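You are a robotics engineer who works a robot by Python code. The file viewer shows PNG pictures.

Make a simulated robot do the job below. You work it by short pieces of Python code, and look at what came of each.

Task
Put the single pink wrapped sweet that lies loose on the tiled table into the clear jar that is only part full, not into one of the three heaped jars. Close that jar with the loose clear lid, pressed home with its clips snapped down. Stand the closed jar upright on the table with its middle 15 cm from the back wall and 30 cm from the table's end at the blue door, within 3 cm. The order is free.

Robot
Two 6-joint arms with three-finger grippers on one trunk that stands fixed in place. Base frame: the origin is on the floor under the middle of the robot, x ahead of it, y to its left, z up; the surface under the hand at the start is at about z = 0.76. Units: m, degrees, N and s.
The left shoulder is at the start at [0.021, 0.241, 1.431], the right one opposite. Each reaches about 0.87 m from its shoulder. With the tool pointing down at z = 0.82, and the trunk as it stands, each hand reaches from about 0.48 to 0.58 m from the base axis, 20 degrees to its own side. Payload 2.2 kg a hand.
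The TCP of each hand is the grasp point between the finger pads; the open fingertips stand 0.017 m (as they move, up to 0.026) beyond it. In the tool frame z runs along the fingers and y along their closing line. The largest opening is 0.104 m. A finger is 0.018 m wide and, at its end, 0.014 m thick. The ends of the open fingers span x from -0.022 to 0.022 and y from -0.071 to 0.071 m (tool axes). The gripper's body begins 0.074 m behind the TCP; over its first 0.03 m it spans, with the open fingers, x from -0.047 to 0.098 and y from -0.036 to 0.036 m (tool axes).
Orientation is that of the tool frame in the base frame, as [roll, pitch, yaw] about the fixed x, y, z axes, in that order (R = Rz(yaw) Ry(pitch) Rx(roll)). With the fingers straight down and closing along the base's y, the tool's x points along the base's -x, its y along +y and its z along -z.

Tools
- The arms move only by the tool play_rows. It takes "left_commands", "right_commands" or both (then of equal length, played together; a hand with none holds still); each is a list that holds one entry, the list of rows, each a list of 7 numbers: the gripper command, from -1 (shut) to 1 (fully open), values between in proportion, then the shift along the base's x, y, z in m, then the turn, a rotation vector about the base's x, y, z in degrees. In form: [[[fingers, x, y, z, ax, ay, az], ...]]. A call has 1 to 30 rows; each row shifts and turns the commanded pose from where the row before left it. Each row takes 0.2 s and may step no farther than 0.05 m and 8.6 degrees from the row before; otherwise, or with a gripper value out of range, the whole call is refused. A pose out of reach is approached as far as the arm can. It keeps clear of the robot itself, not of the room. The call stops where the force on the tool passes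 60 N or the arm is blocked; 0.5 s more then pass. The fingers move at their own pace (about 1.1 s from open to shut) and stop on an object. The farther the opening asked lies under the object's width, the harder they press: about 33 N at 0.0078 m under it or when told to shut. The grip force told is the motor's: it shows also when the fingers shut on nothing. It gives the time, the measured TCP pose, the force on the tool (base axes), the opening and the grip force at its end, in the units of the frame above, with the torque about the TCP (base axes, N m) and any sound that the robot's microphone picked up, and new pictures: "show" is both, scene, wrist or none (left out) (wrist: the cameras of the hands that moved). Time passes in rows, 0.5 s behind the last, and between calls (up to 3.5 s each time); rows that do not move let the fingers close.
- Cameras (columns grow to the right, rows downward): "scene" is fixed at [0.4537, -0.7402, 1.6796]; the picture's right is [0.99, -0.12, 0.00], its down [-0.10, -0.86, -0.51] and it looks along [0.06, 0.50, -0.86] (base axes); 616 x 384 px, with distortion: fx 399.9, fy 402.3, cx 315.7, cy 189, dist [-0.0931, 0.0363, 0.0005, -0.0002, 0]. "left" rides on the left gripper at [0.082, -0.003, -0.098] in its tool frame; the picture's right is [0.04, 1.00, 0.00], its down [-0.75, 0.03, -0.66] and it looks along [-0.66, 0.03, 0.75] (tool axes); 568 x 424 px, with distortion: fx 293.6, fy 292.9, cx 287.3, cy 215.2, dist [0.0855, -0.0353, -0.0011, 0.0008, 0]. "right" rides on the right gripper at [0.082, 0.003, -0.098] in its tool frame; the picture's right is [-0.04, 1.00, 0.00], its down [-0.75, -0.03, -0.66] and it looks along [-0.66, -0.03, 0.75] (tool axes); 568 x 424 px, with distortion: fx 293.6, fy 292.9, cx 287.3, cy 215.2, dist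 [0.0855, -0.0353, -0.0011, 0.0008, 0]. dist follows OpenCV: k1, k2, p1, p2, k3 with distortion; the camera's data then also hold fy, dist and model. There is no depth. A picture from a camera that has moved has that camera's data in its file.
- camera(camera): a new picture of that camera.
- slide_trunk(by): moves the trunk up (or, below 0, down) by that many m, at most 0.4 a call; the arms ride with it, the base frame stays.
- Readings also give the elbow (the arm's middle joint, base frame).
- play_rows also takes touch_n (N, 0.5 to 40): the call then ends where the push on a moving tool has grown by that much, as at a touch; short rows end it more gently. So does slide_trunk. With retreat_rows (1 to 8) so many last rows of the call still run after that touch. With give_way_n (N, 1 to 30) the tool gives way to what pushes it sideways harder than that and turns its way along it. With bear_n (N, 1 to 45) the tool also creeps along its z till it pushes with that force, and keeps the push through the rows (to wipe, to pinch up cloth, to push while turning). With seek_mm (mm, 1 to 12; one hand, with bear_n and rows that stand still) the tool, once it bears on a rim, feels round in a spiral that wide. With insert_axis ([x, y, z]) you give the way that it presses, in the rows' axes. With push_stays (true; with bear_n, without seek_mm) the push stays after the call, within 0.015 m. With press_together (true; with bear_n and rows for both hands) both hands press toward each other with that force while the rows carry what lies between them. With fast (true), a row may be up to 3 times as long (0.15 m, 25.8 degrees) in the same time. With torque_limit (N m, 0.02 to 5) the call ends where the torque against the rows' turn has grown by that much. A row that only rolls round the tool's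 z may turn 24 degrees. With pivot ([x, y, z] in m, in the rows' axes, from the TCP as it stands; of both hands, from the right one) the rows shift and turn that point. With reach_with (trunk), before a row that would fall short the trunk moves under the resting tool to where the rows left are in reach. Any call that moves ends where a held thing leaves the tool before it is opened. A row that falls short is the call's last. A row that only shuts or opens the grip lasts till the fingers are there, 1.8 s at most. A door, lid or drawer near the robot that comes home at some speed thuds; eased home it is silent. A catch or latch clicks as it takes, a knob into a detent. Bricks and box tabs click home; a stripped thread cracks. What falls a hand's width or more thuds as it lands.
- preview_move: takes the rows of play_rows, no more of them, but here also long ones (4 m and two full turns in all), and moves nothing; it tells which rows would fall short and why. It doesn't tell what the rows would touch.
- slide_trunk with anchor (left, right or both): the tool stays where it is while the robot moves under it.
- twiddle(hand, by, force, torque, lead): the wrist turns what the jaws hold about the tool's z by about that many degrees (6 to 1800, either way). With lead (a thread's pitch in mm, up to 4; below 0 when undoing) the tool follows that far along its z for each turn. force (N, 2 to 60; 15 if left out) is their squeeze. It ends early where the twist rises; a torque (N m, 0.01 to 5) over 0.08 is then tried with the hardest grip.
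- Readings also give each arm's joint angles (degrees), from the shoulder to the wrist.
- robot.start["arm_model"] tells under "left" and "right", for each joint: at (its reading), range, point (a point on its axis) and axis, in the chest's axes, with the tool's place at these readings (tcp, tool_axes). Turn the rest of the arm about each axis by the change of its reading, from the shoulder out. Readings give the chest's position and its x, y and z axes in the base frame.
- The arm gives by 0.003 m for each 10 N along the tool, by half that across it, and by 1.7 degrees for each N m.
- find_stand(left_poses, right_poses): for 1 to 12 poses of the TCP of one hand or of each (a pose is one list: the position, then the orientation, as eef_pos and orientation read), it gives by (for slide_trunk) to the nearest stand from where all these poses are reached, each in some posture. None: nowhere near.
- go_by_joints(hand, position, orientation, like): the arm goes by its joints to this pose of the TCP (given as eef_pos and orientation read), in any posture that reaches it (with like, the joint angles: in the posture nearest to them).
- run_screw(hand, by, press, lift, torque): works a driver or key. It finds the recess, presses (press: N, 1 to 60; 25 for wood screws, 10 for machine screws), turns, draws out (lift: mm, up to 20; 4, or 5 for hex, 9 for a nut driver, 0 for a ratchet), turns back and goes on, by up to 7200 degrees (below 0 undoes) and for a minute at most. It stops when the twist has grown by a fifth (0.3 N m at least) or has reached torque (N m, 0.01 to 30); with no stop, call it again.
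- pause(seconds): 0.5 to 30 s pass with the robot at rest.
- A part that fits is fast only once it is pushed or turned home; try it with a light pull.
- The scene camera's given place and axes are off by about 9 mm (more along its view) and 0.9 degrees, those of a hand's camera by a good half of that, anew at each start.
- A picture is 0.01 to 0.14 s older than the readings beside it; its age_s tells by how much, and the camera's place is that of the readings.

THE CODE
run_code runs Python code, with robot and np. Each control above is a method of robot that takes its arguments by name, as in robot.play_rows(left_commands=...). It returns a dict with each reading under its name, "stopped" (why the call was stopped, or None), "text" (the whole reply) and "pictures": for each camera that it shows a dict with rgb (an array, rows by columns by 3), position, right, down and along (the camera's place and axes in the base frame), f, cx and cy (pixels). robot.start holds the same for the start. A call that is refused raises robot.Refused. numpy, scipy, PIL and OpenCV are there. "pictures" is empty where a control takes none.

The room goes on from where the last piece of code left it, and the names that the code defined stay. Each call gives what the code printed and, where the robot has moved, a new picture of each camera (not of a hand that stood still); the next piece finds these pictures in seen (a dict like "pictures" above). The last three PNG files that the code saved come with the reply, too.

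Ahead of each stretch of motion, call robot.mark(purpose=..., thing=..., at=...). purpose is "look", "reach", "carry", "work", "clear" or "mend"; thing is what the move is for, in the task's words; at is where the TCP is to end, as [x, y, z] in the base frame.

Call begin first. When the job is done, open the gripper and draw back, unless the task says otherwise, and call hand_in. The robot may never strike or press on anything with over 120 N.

Request:
begin()

```text
The code runs in /workdir/runs/start0.
clock: 0.0
left_eef_pos: [0.6148, 0.2418, 1.0747]
left_orientation: [-180.0, 0.0, -179.9]
left_ft_force: [0.3, 1.1, -0.2]
left_ft_torque: [-0.02, -0.04, 0.01]
left_grip_width: 0.1042
left_gripper_force: 0.0
left_joint angles: [49.6, 0.0, 0.0, 56.4, 0.0, -105.9, 0.0]
left_elbow: [0.3008, 0.2403, 1.2332]
right_eef_pos: [0.361, -0.4327, 1.2033]
right_orientation: [-180.0, 0.0, 179.9]
right_ft_force: [-0.5, 0.1, 0.5]
right_ft_torque: [-0.03, 0.01, 0.0]
right_grip_width: 0.104
right_gripper_force: 0.1
right_joint angles: [-20.6, 119.0, 0.0, 118.3, 105.7, -58.2, 29.3]
right_elbow: [0.1087, -0.5413, 1.5767]
trunk travel left (down, up): [-0.623, 0.119]
chest position: [0.0013, -0.001, 1.4317]
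chest axes: [[1.0, 0.0, -0.0034], [0.0, 1.0, 0.0001], [0.0034, -0.0001, 1.0]]
at 0 s; pictures: scene, right, left
```

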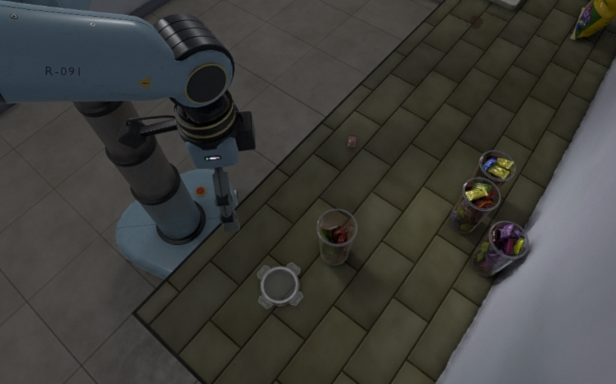

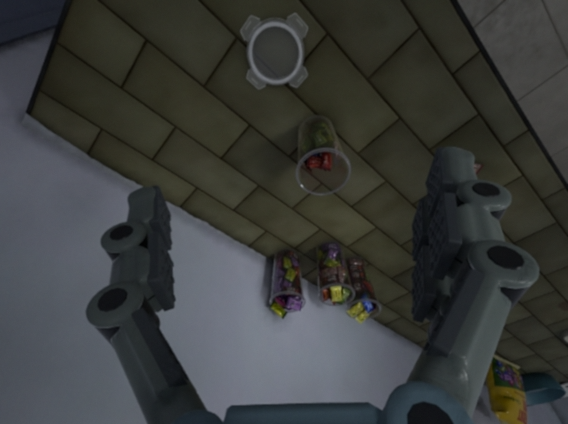

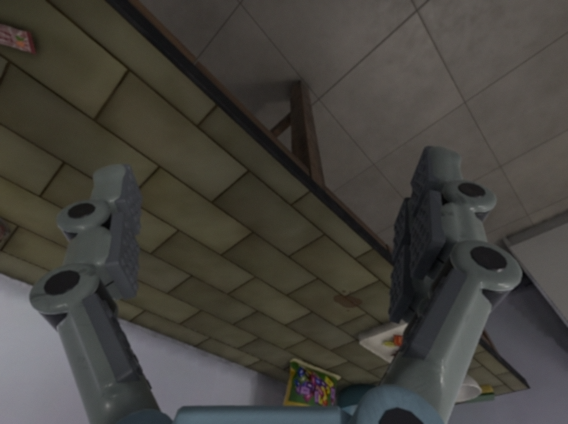

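```python
import cv2, os
from PIL import Image
S=robot.start
print(S.keys())
for k,p in S['pictures'].items():
    print(k,{a:(b if a!='rgb' else b.shape) for a,b in p.items()})
print(S['arm_model'])
def up(p,name,box=None,s=3,g=0.6):
    im=p['rgb']
    if box: im=im[box[1]:box[3],box[0]:box[2]]
    im=(255*(im/255.)**g).astype(np.uint8)
    im=cv2.resize(im,None,fx=s,fy=s,interpolation=cv2.INTER_CUBIC)
    Image.fromarray(im).save(name)
P0=S['pictures']
up(P0['scene'],'s.png');up(P0['right'],'r.png');up(P0['left'],'l.png')
```

```text
dict_keys(['stopped', 'text', 'clock', 'left_eef_pos', 'left_orientation', 'left_ft_force', 'left_ft_torque', 'left_grip_width', 'left_gripper_force', 'left_joint angles', 'left_elbow', 'right_eef_pos', 'right_orientation', 'right_ft_force', 'right_ft_torque', 'right_grip_width', 'right_gripper_force', 'right_joint angles', 'right_elbow', 'trunk travel left (down, up)', 'chest position', 'chest axes', 'pictures', 'arm_model'])
scene {'position': array([ 0.4537, -0.7402,  1.6796]), 'right': array([ 0.9934, -0.115 ,  0.    ]), 'down': array([-0.0991, -0.8559, -0.5076]), 'along': array([ 0.0584,  0.5043, -0.8616]), 'f': 399.9, 'cx': 315.7, 'cy': 189.0, 'fy': 402.3, 'dist': array([-0.0931,  0.0363,  0.0005, -0.0002,  0.    ]), 'model': 'radial', 'age_s': 0.118, 'rgb': (384, 616, 3)}
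right {'position': array([ 0.2795, -0.4303,  1.3015]), 'right': array([0.0405, 0.9992, 0.    ]), 'down': array([ 0.7527, -0.0306,  0.6576]), 'along': array([ 0.6571, -0.0266, -0.7533]), 'f': 293.6, 'cx': 287.3, 'cy': 215.2, 'fy': 292.9, 'dist': array([ 0.0855, -0.0353, -0.0011,  0.0008,  0.    ]), 'model': 'radial', 'age_s': 0.11, 'rgb': (424, 568, 3)}
left {'position': array([0.5331, 0.2373, 1.1729]), 'right': array([-3.920e-02,  9.992e-01,  8.000e-04]), 'down': array([0.7549, 0.029 , 0.6551]), 'along': array([ 0.6546,  0.0264, -0.7555]), 'f': 293.6, 'cx': 287.3, 'cy': 215.2, 'fy': 292.9, 'dist': array([ 0.0855, -0.0353, -0.0011,  0.0008,  0.    ]), 'model': 'radial', 'age_s': 0.142, 'rgb': (424, 568, 3)}
{'left': {'at': [49.59, -0.02, 0.0, 56.44, -0.04, -105.86, -0.05], 'range': [[-66.0, 170.0], [-23.0, 147.0], [0.0, 0.0], [2.0, 144.0], [-164.0, 164.0], [-115.0, 115.0], [-172.0, 172.0]], 'point': [[0.0194, 0.1704, 0.0002], [0.0194, 0.2414, 0.0002], [0.0979, 0.2413, -0.0665], [0.3006, 0.2412, -0.199], [0.4064, 0.2412, -0.2002], [0.6134, 0.2412, -0.1406], [0.6136, 0.2412, -0.1956]], 'axis': [[0.0, -1.0, 0.0001], [0.6479, 0.0001, 0.7617], [0.0, 0.0, 0.0], [-0.0003, -1.0, 0.0004], [-0.961, 0.0002, -0.2765], [-0.0001, -1.0, -0.0004], [-0.0033, -0.0004, 1.0]], 'slides': [False, False, False, False, False, False, False], 'tcp': [0.6141, 0.2412, -0.3528], 'tool_axes': [[-1.0, 0.0009, -0.0033], [0.0009, 1.0, 0.0004], [0.0033, 0.0004, -1.0]]}, 'right': {'at': [-20.61, 119.0, 0.0, 118.34, 105.74, -58.18, 29.26], 'range': [[-66.0, 170.0], [-23.0, 147.0], [0.0, 0.0], [2.0, 144.0], [-164.0, 164.0], [-115.0, 115.0], [-172.0, 172.0]], 'point': [[0.0194, -0.17, 0.0003], [0.0194, -0.241, 0.0003], [0.037, -0.3311, 0.047], [0.1064, -0.5412, 0.1454], [0.1998, -0.5225, 0.0992], [0.3599, -0.4331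, -0.0139], [0.36, -0.4331, -0.0689]], 'axis': [[0.0, -1.0, 0.0001], [-0.9361, 0.0, 0.3517], [0.0, 0.0, 0.0], [0.3076, 0.4849, 0.8187], [0.743, 0.4152, -0.525], [0.4888, -0.8724, 0.0018], [0.0033, -0.0002, -1.0]], 'slides': [False, False, False, False, False, False, False], 'tcp': [0.3606, -0.4331, -0.226], 'tool_axes': [[-1.0, 0.0001, -0.0033], [0.0001, 1.0, -0.0002], [0.0033, -0.0002, -1.0]]}}
at 0 s; pictures: s.png, r.png, l.png
```

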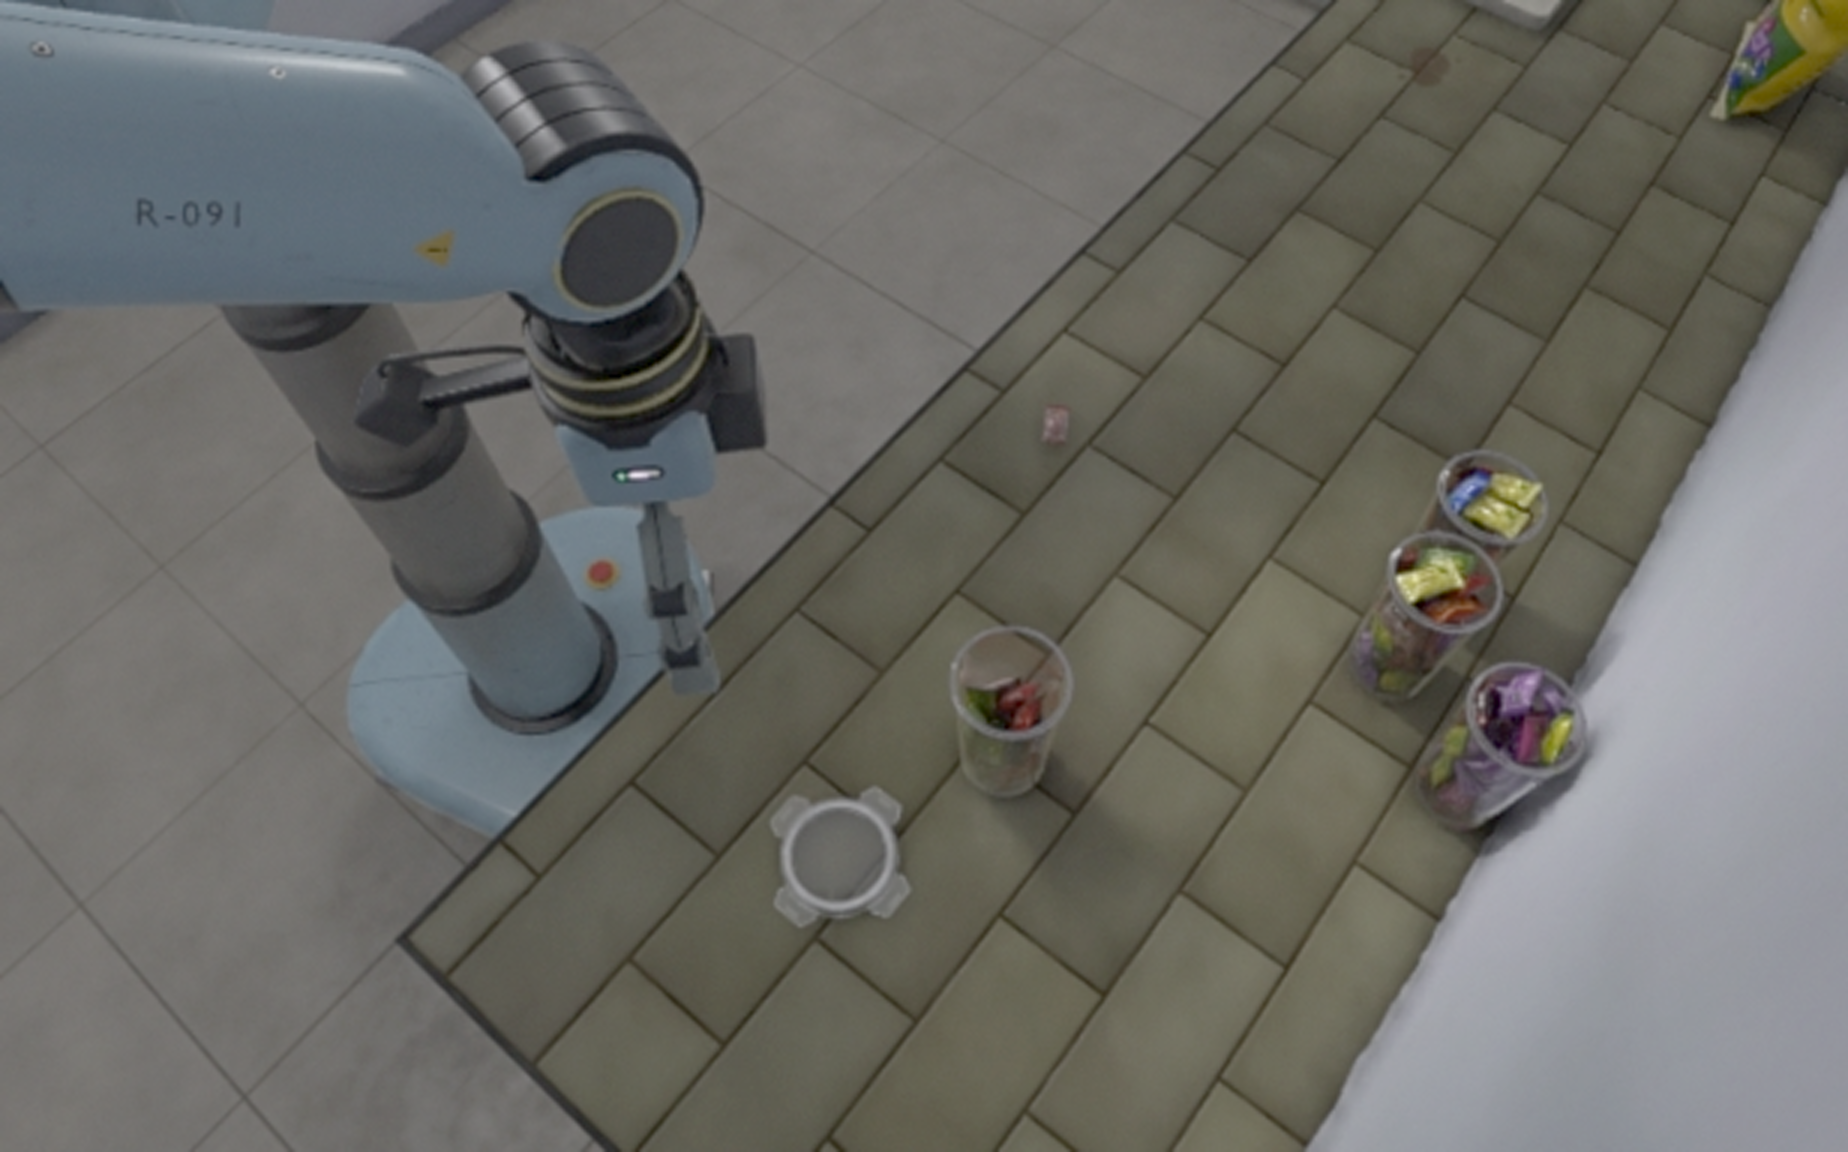

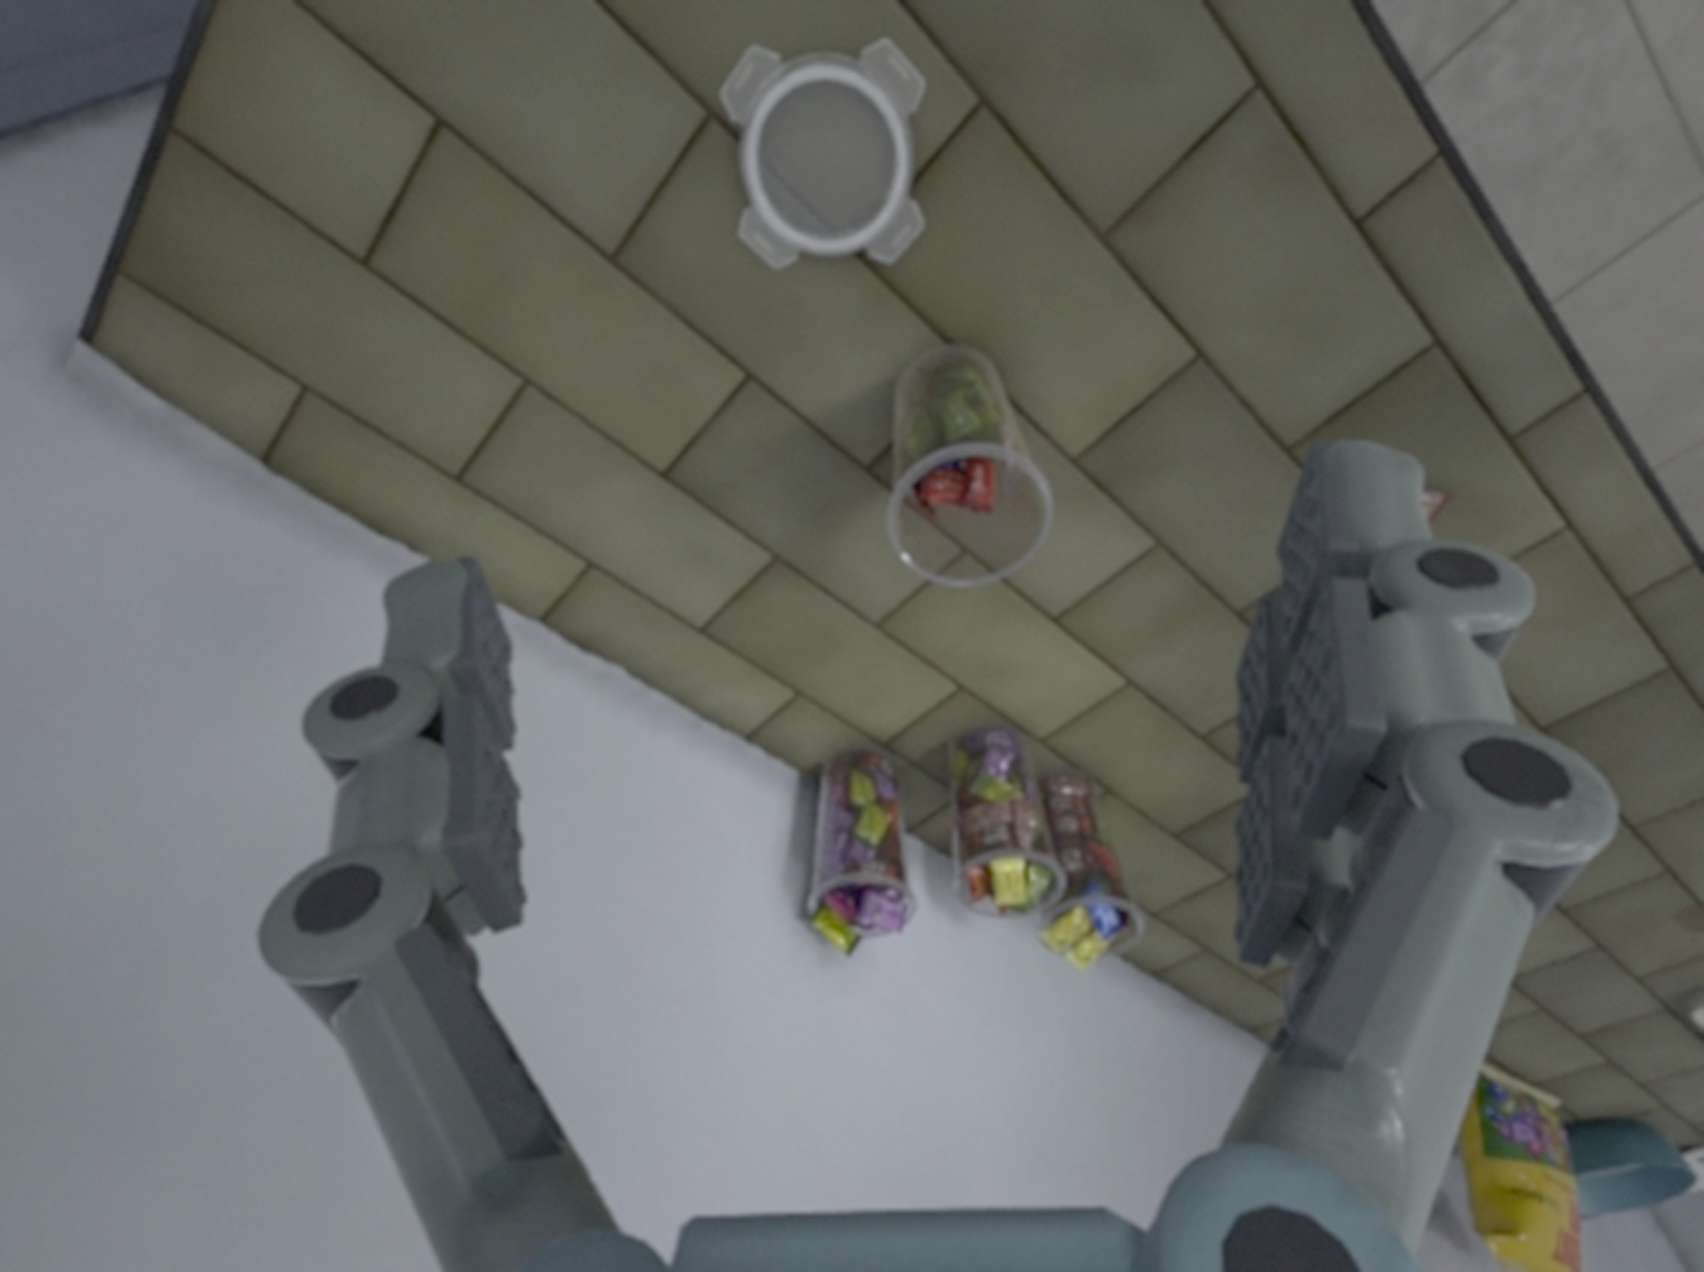

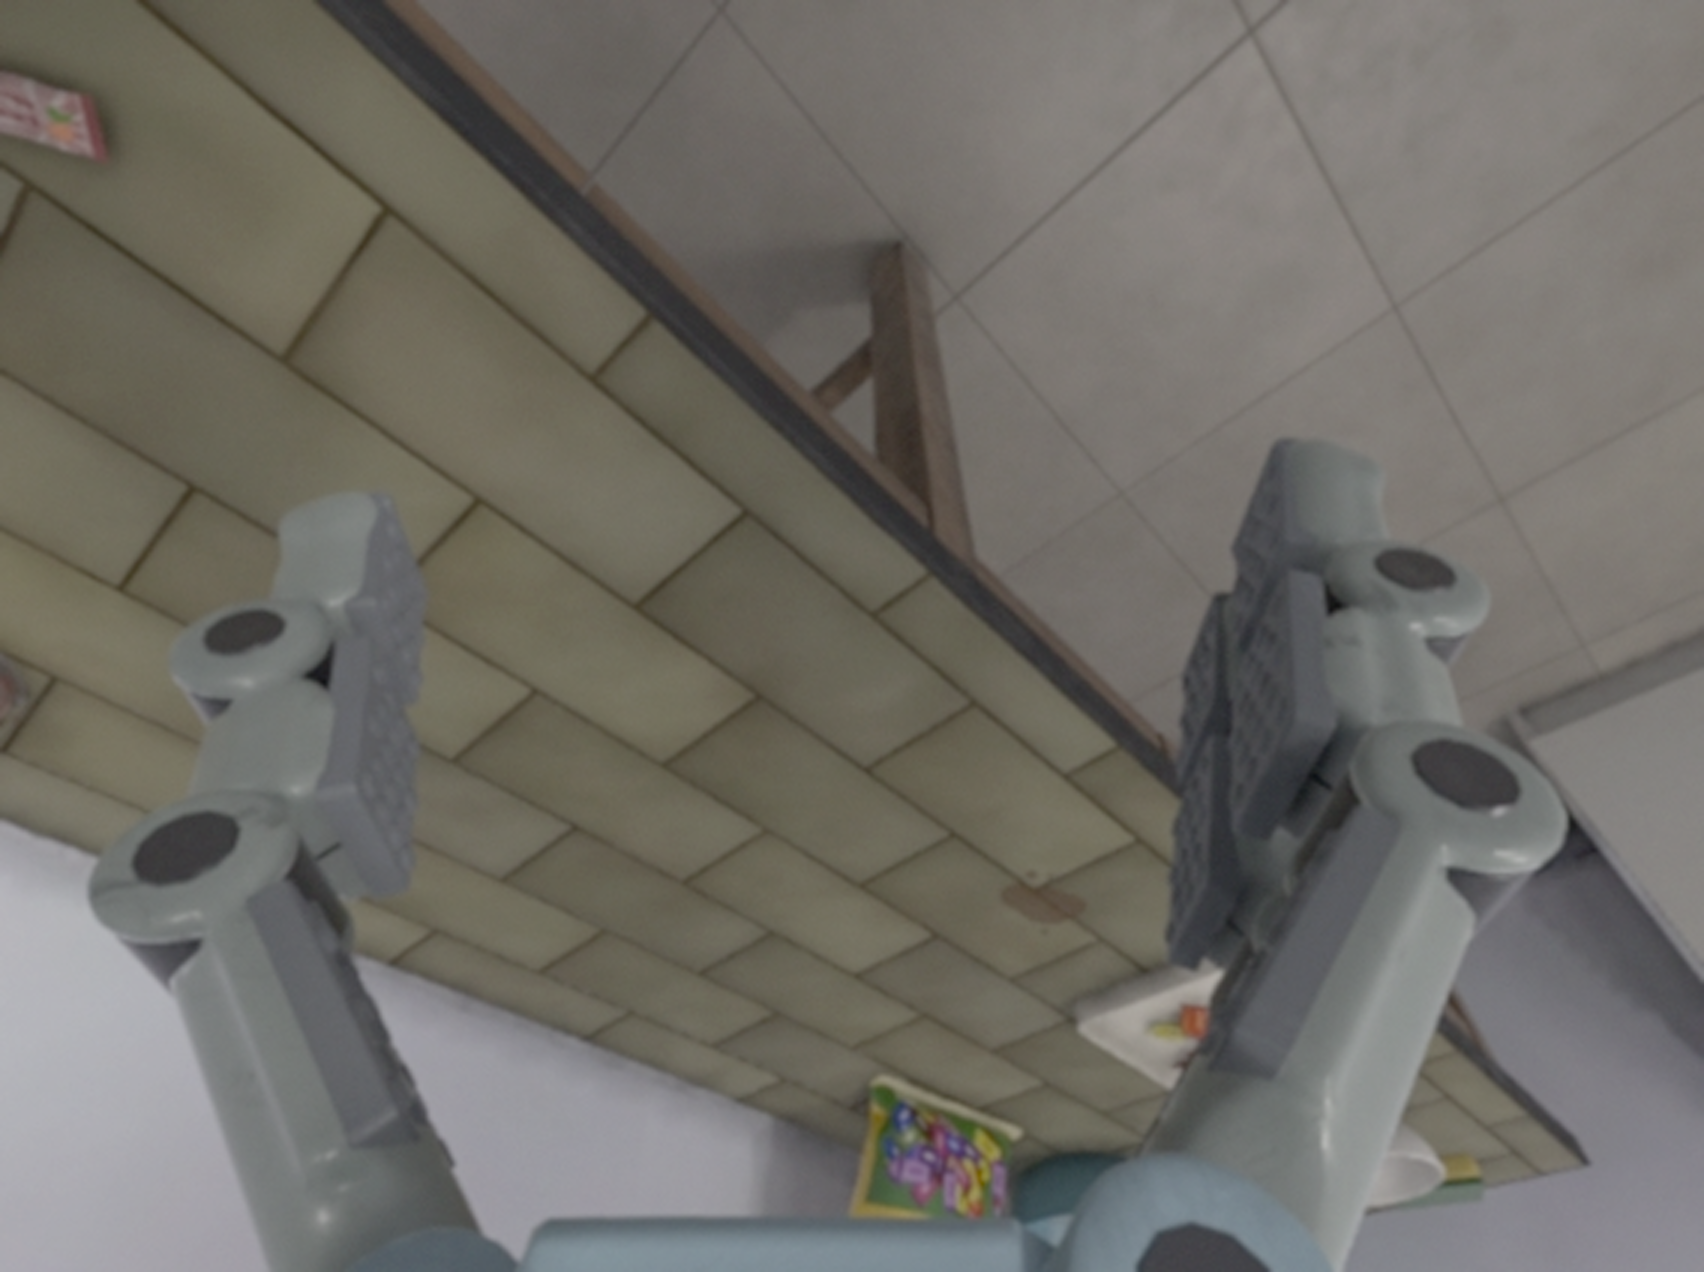

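```python
from scipy.spatial.transform import Rotation as Rot
from scipy.optimize import least_squares
np.set_printoptions(precision=4,suppress=True,linewidth=150)
def K(p): return np.array([[p['f'],0,p['cx']],[0,p['fy'],p['cy']],[0,0,1.]])
def Rm(p):
    R=np.array([p['right'],p['down'],p['along']]).T
    u,s,v=np.linalg.svd(R); return u@v
def ray(p,uv):
    x=cv2.undistortPointsIter(np.array(uv,float).reshape(-1,1,2),K(p),np.array(p['dist']),None,None,(3,50,1e-9)).reshape(-1,2)
    d=np.c_[x,np.ones(len(x))]@Rm(p).T
    return d/np.linalg.norm(d,axis=1,keepdims=True)
def onz(p,uv,z):
    d=ray(p,uv); o=np.array(p['position'])
    return (o+d*((z-o[2])/d[:,2:3])).squeeze()
def proj(p,X):
    X=(np.array(X,float).reshape(-1,3)-p['position'])@Rm(p)
    return cv2.projectPoints(X,np.zeros(3),np.zeros(3),K(p),np.array(p['dist']))[0].reshape(-1,2).squeeze()
def tri(*obs):
    A=np.zeros((3,3));b=np.zeros(3)
    for p,uv in obs:
        d=ray(p,uv)[0];M=np.eye(3)-np.outer(d,d);A+=M;b+=M@p['position']
    X=np.linalg.solve(A,b)
    return X,[np.round(proj(p,X)-uv,1) for p,uv in obs]
def u3(x,y,s=3,o=(0,0)): return np.array([(x+.5)/s-.5+o[0],(y+.5)/s-.5+o[1]])
def avg(cam,n=6):
    ps=[robot.camera(camera=cam)['pictures'][cam] for i in range(n)]
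    p=dict(ps[-1]);p['rgb']=np.mean([q['rgb'].astype(float) for q in ps],0);return p
A0={c:avg(c) for c in ['scene','right','left']}
sc,rc,lc=A0['scene'],A0['right'],A0['left']
print('lid',tri((sc,u3(839,853)),(rc,u3(827,160))))
print('rim',tri((sc,u3(1011,683)),(rc,u3(970,515))))
for n,uv in dict(corner=(400,940),front=(1335,0),end=(612,1150),w1=(1308,1148),w2=(1840,190),sweet=(1055,425),jar=(1003,757)).items(): print(n,onz(sc,u3(*uv),.76))
for n,uv in dict(corner=(82,338),end=(200,0),w=(800,770),front=(1368,0),f2=(1700,550)).items(): print(n,onz(rc,u3(*uv),.76))
print('sweet l',onz(lc,u3(95,95),.76),onz(lc,u3(107,160),.76))
def ortho(p,z,x0=0.1,x1=1.2,y0=-1.0,y1=0.5,res=.001):
    xs=np.arange(x0,x1,res);ys=np.arange(y1,y0,-res)
    X,Y=np.meshgrid(xs,ys);W=np.c_[X.ravel(),Y.ravel(),np.full(X.size,z)]
    uv=proj(p,W).astype(np.float32)
    C=(W-p['position'])@Rm(p);bad=(C[:,2]<=0)|(np.hypot(C[:,0],C[:,1])>1.35*C[:,2]);uv[bad]=-100
    uv=uv.reshape(*X.shape,2)
    im=cv2.remap(p['rgb'].astype(np.float32),uv[...,0],uv[...,1],cv2.INTER_CUBIC)
    return np.clip(255*(np.clip(im,0,255)/255)**.6,0,255).astype(np.uint8)
Image.fromarray(ortho(sc,.76)).save('os.png');Image.fromarray(ortho(rc,.76)).save('or.png');Image.fromarray(ortho(lc,.76)).save('ol.png')
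```

```text
lid (array([ 0.4002, -0.4531,  0.7701]), [array([-0.7,  0.7]), array([0.9, 1.2])])
rim (array([ 0.5402, -0.383 ,  0.8983]), [array([-0.1,  0.2]), array([0.3, 0.2])])
corner [ 0.0591 -0.4814  0.76  ]
front [1.1053 0.5755 0.76  ]
end [ 0.2254 -0.6462  0.76  ]
w1 [ 0.7148 -0.702   0.76  ]
w2 [1.603  0.1824 0.76  ]
sweet [ 0.636  -0.0566  0.76  ]
jar [ 0.5401 -0.3839  0.76  ]
corner [ 0.4857 -0.9108  0.76  ]
end [ 0.3249 -0.7524  0.76  ]
w [ 0.9018 -0.514   0.76  ]
front [ 0.347  -0.1891  0.76  ]
f2 [0.6851 0.1508 0.76  ]
sweet l [ 0.6184 -0.0582  0.76  ] [ 0.6414 -0.0653  0.76  ]
at 0 s; pictures: os.png, or.png, ol.png
```

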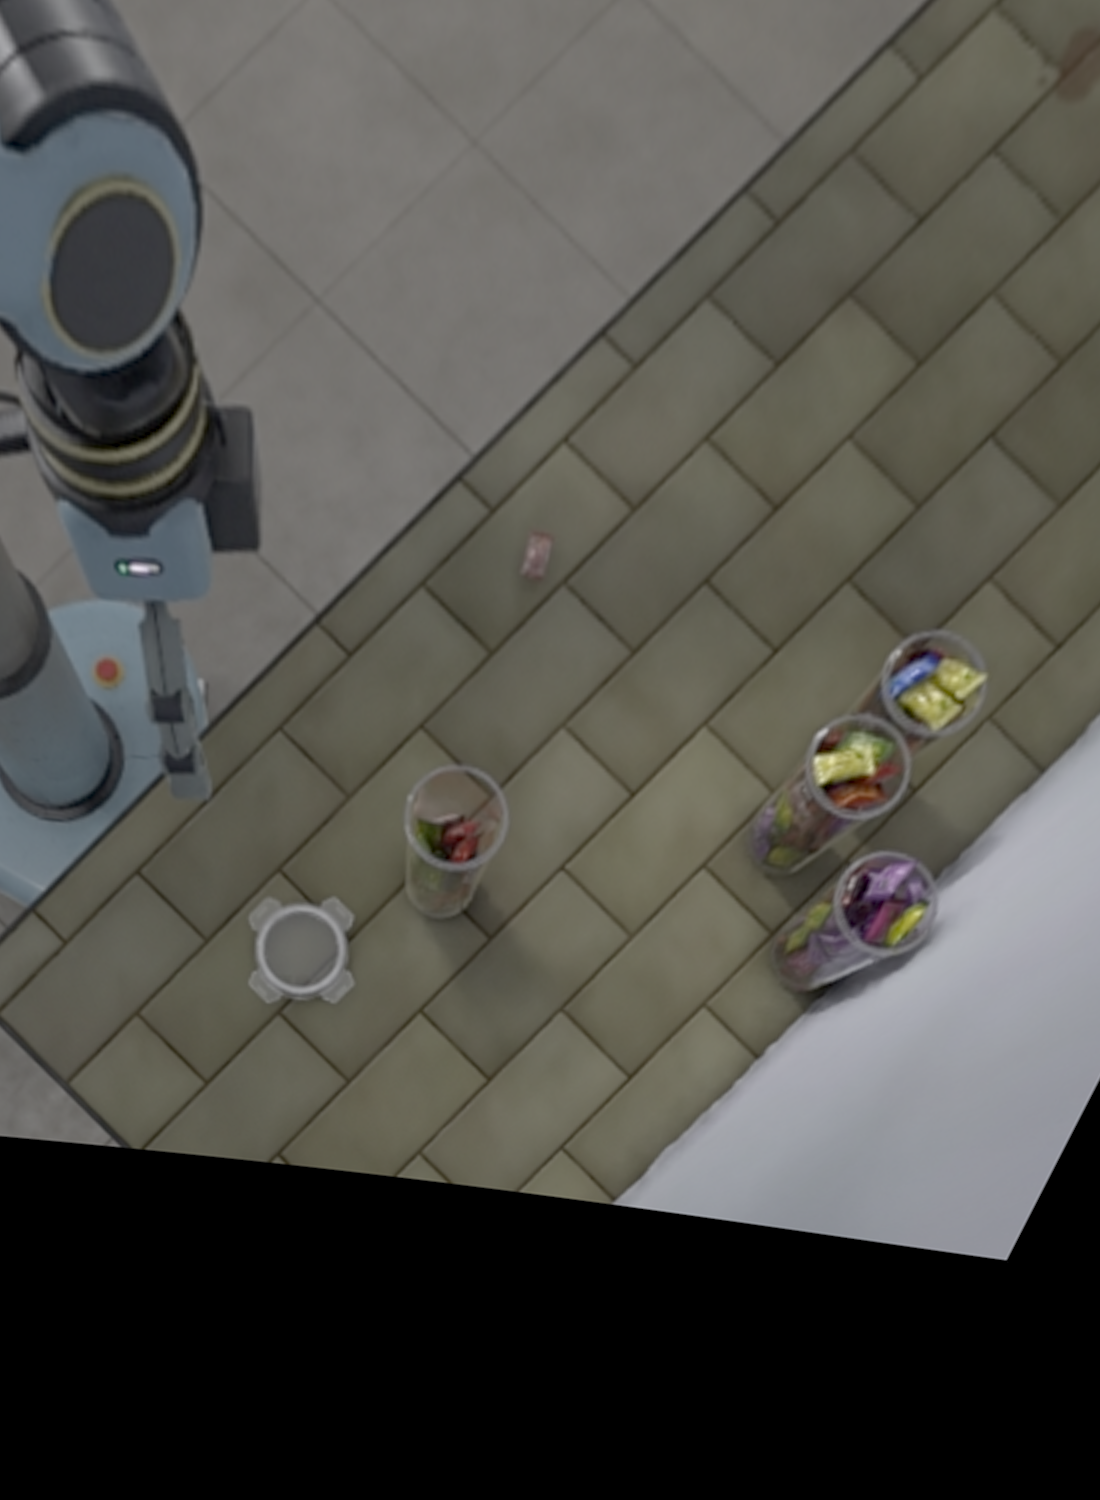

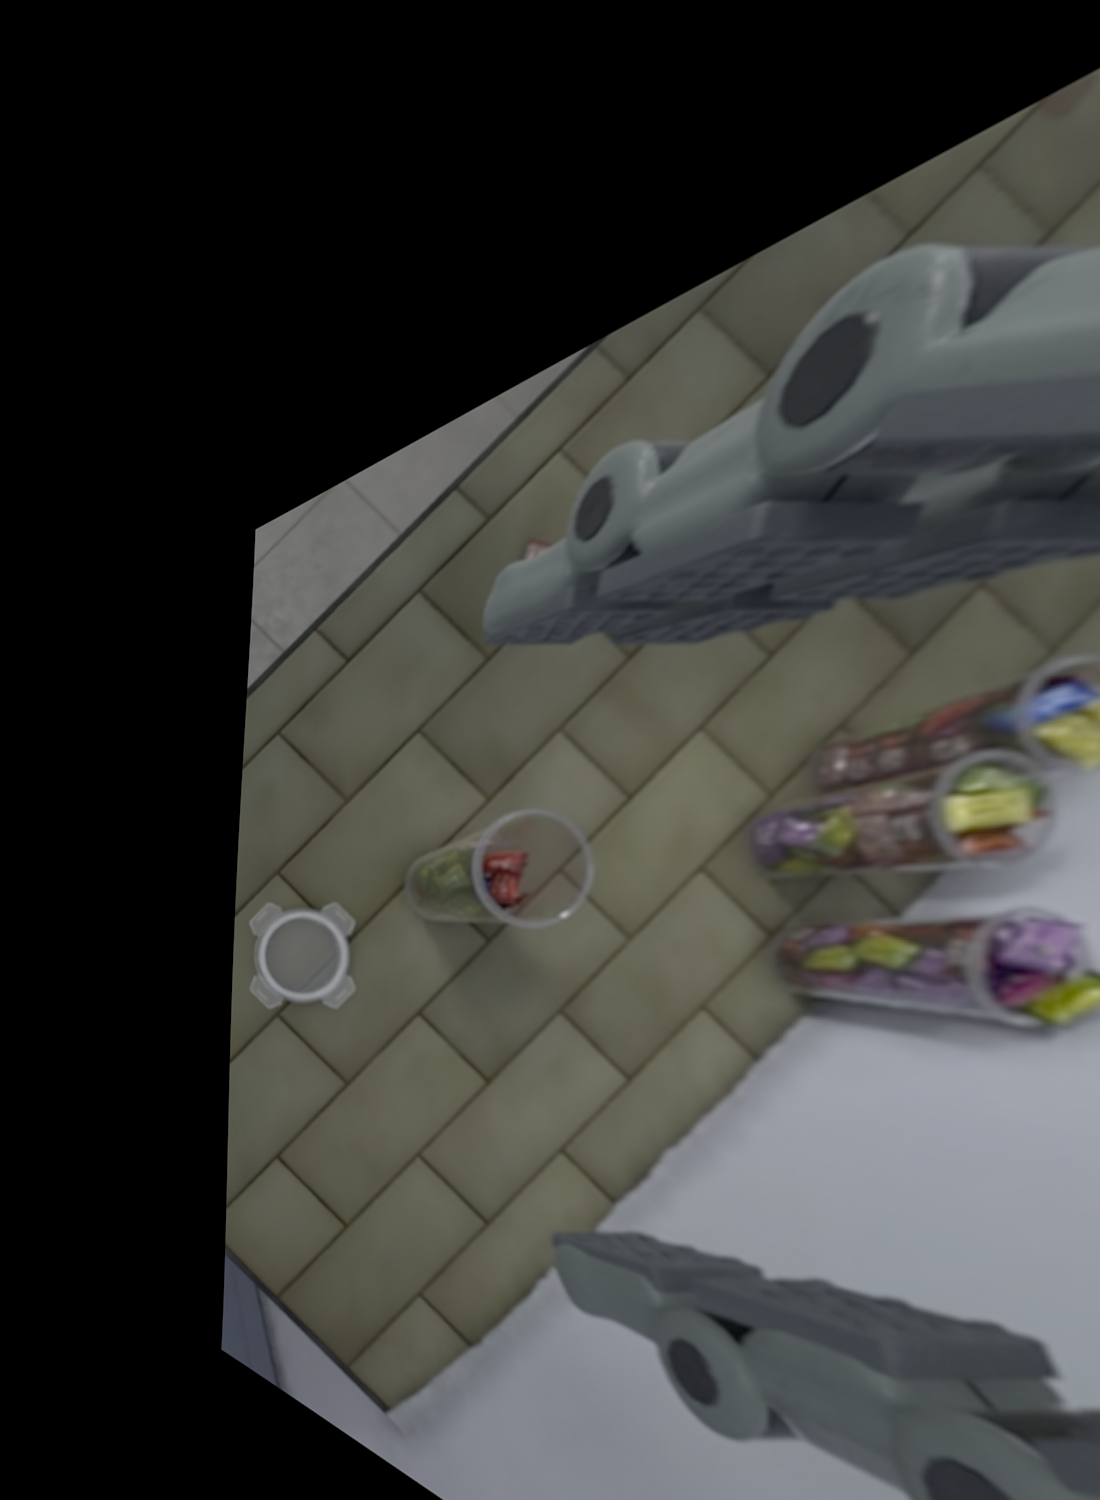

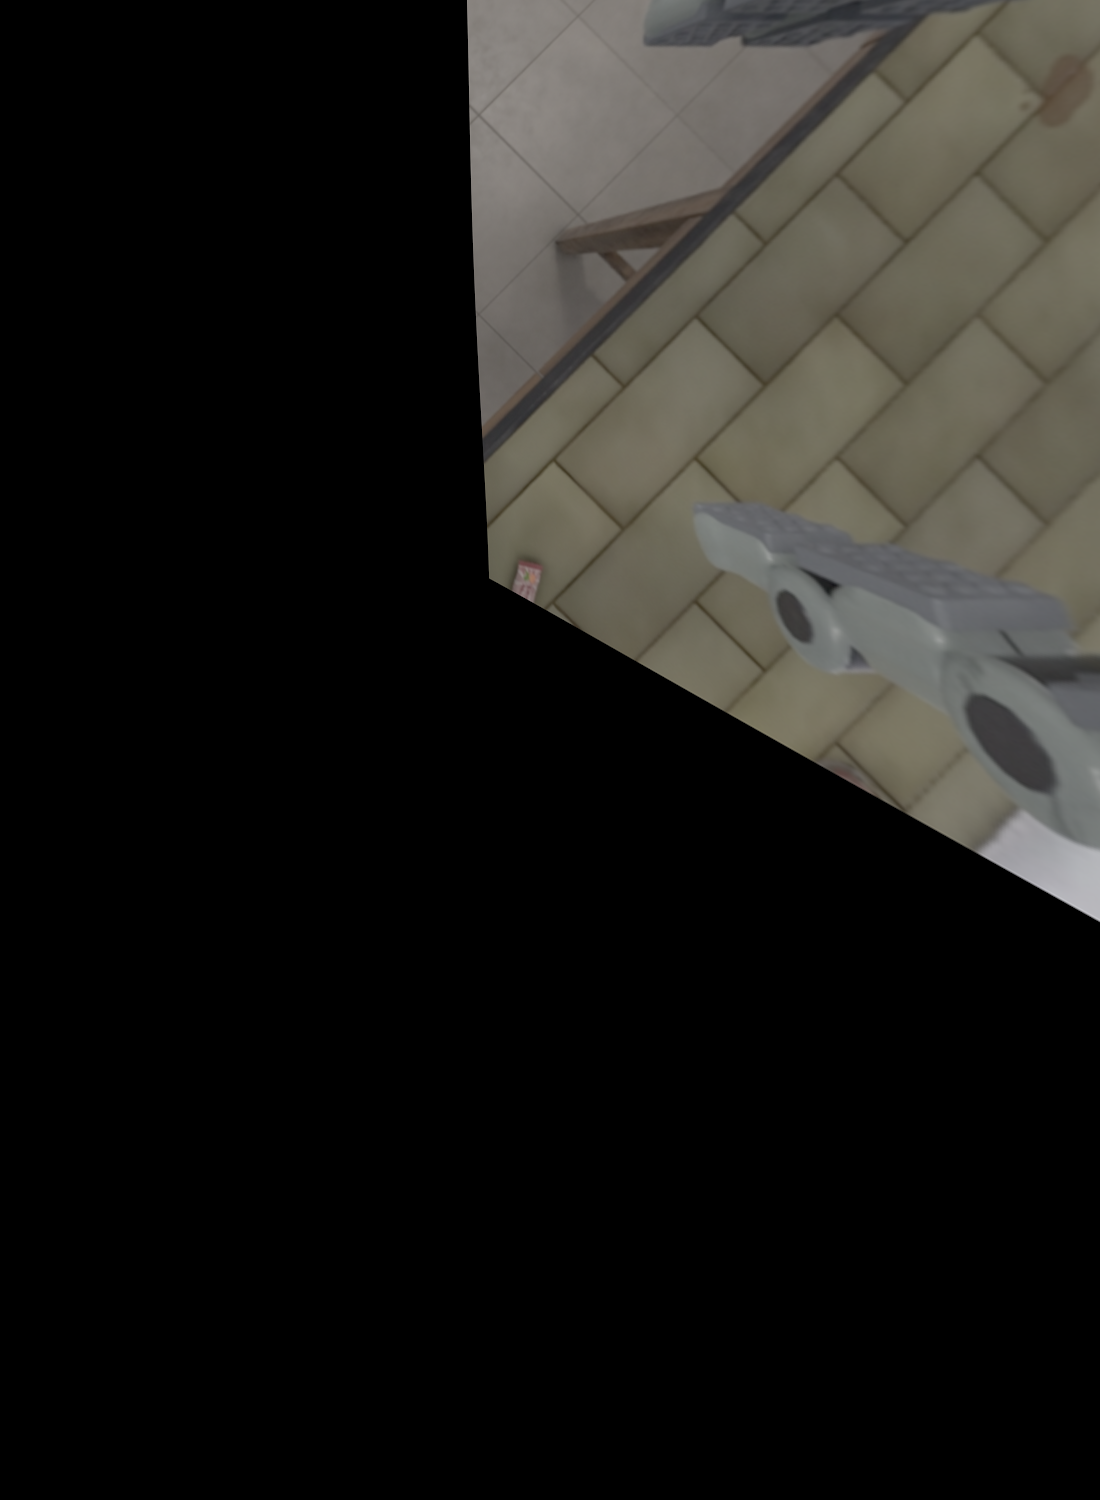

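```python
def frame(th): 
    c,s=np.cos(np.radians(th)),np.sin(np.radians(th));return np.array([c,s,0]),np.array([-s,c,0])
def patch(p,c,eu,ev,hu,hv,res):
    us=np.arange(-hu,hu+1e-9,res);vs=np.arange(-hv,hv+1e-9,res)
    U,V=np.meshgrid(us,vs);W=c+U.ravel()[:,None]*eu+V.ravel()[:,None]*ev
    uv=proj(p,W).astype(np.float32)
    C=(W-p['position'])@Rm(p);bad=(C[:,2]<=0)|(np.hypot(C[:,0],C[:,1])>1.35*C[:,2]);uv[bad]=-100
    uv=uv.reshape(*U.shape,2)
    return cv2.remap(p['rgb'].astype(np.float32),uv[...,0],uv[...,1],cv2.INTER_CUBIC),us,vs
def g8(im,g=.6): return np.clip(255*(np.clip(im,0,255)/255)**g,0,255).astype(np.uint8)
eu,ev=frame(44.7)
im,us,vs=patch(sc,np.array([.7,-.2,.76]),eu,ev,.75,.4,.001);Image.fromarray(g8(im)[::-1]).save('a.png')
up(rc,'b.png',(225,0,375,205),7);up(sc,'c.png',(245,195,375,320),9)
```

```text
at 0 s; pictures: a.png, b.png, c.png
```

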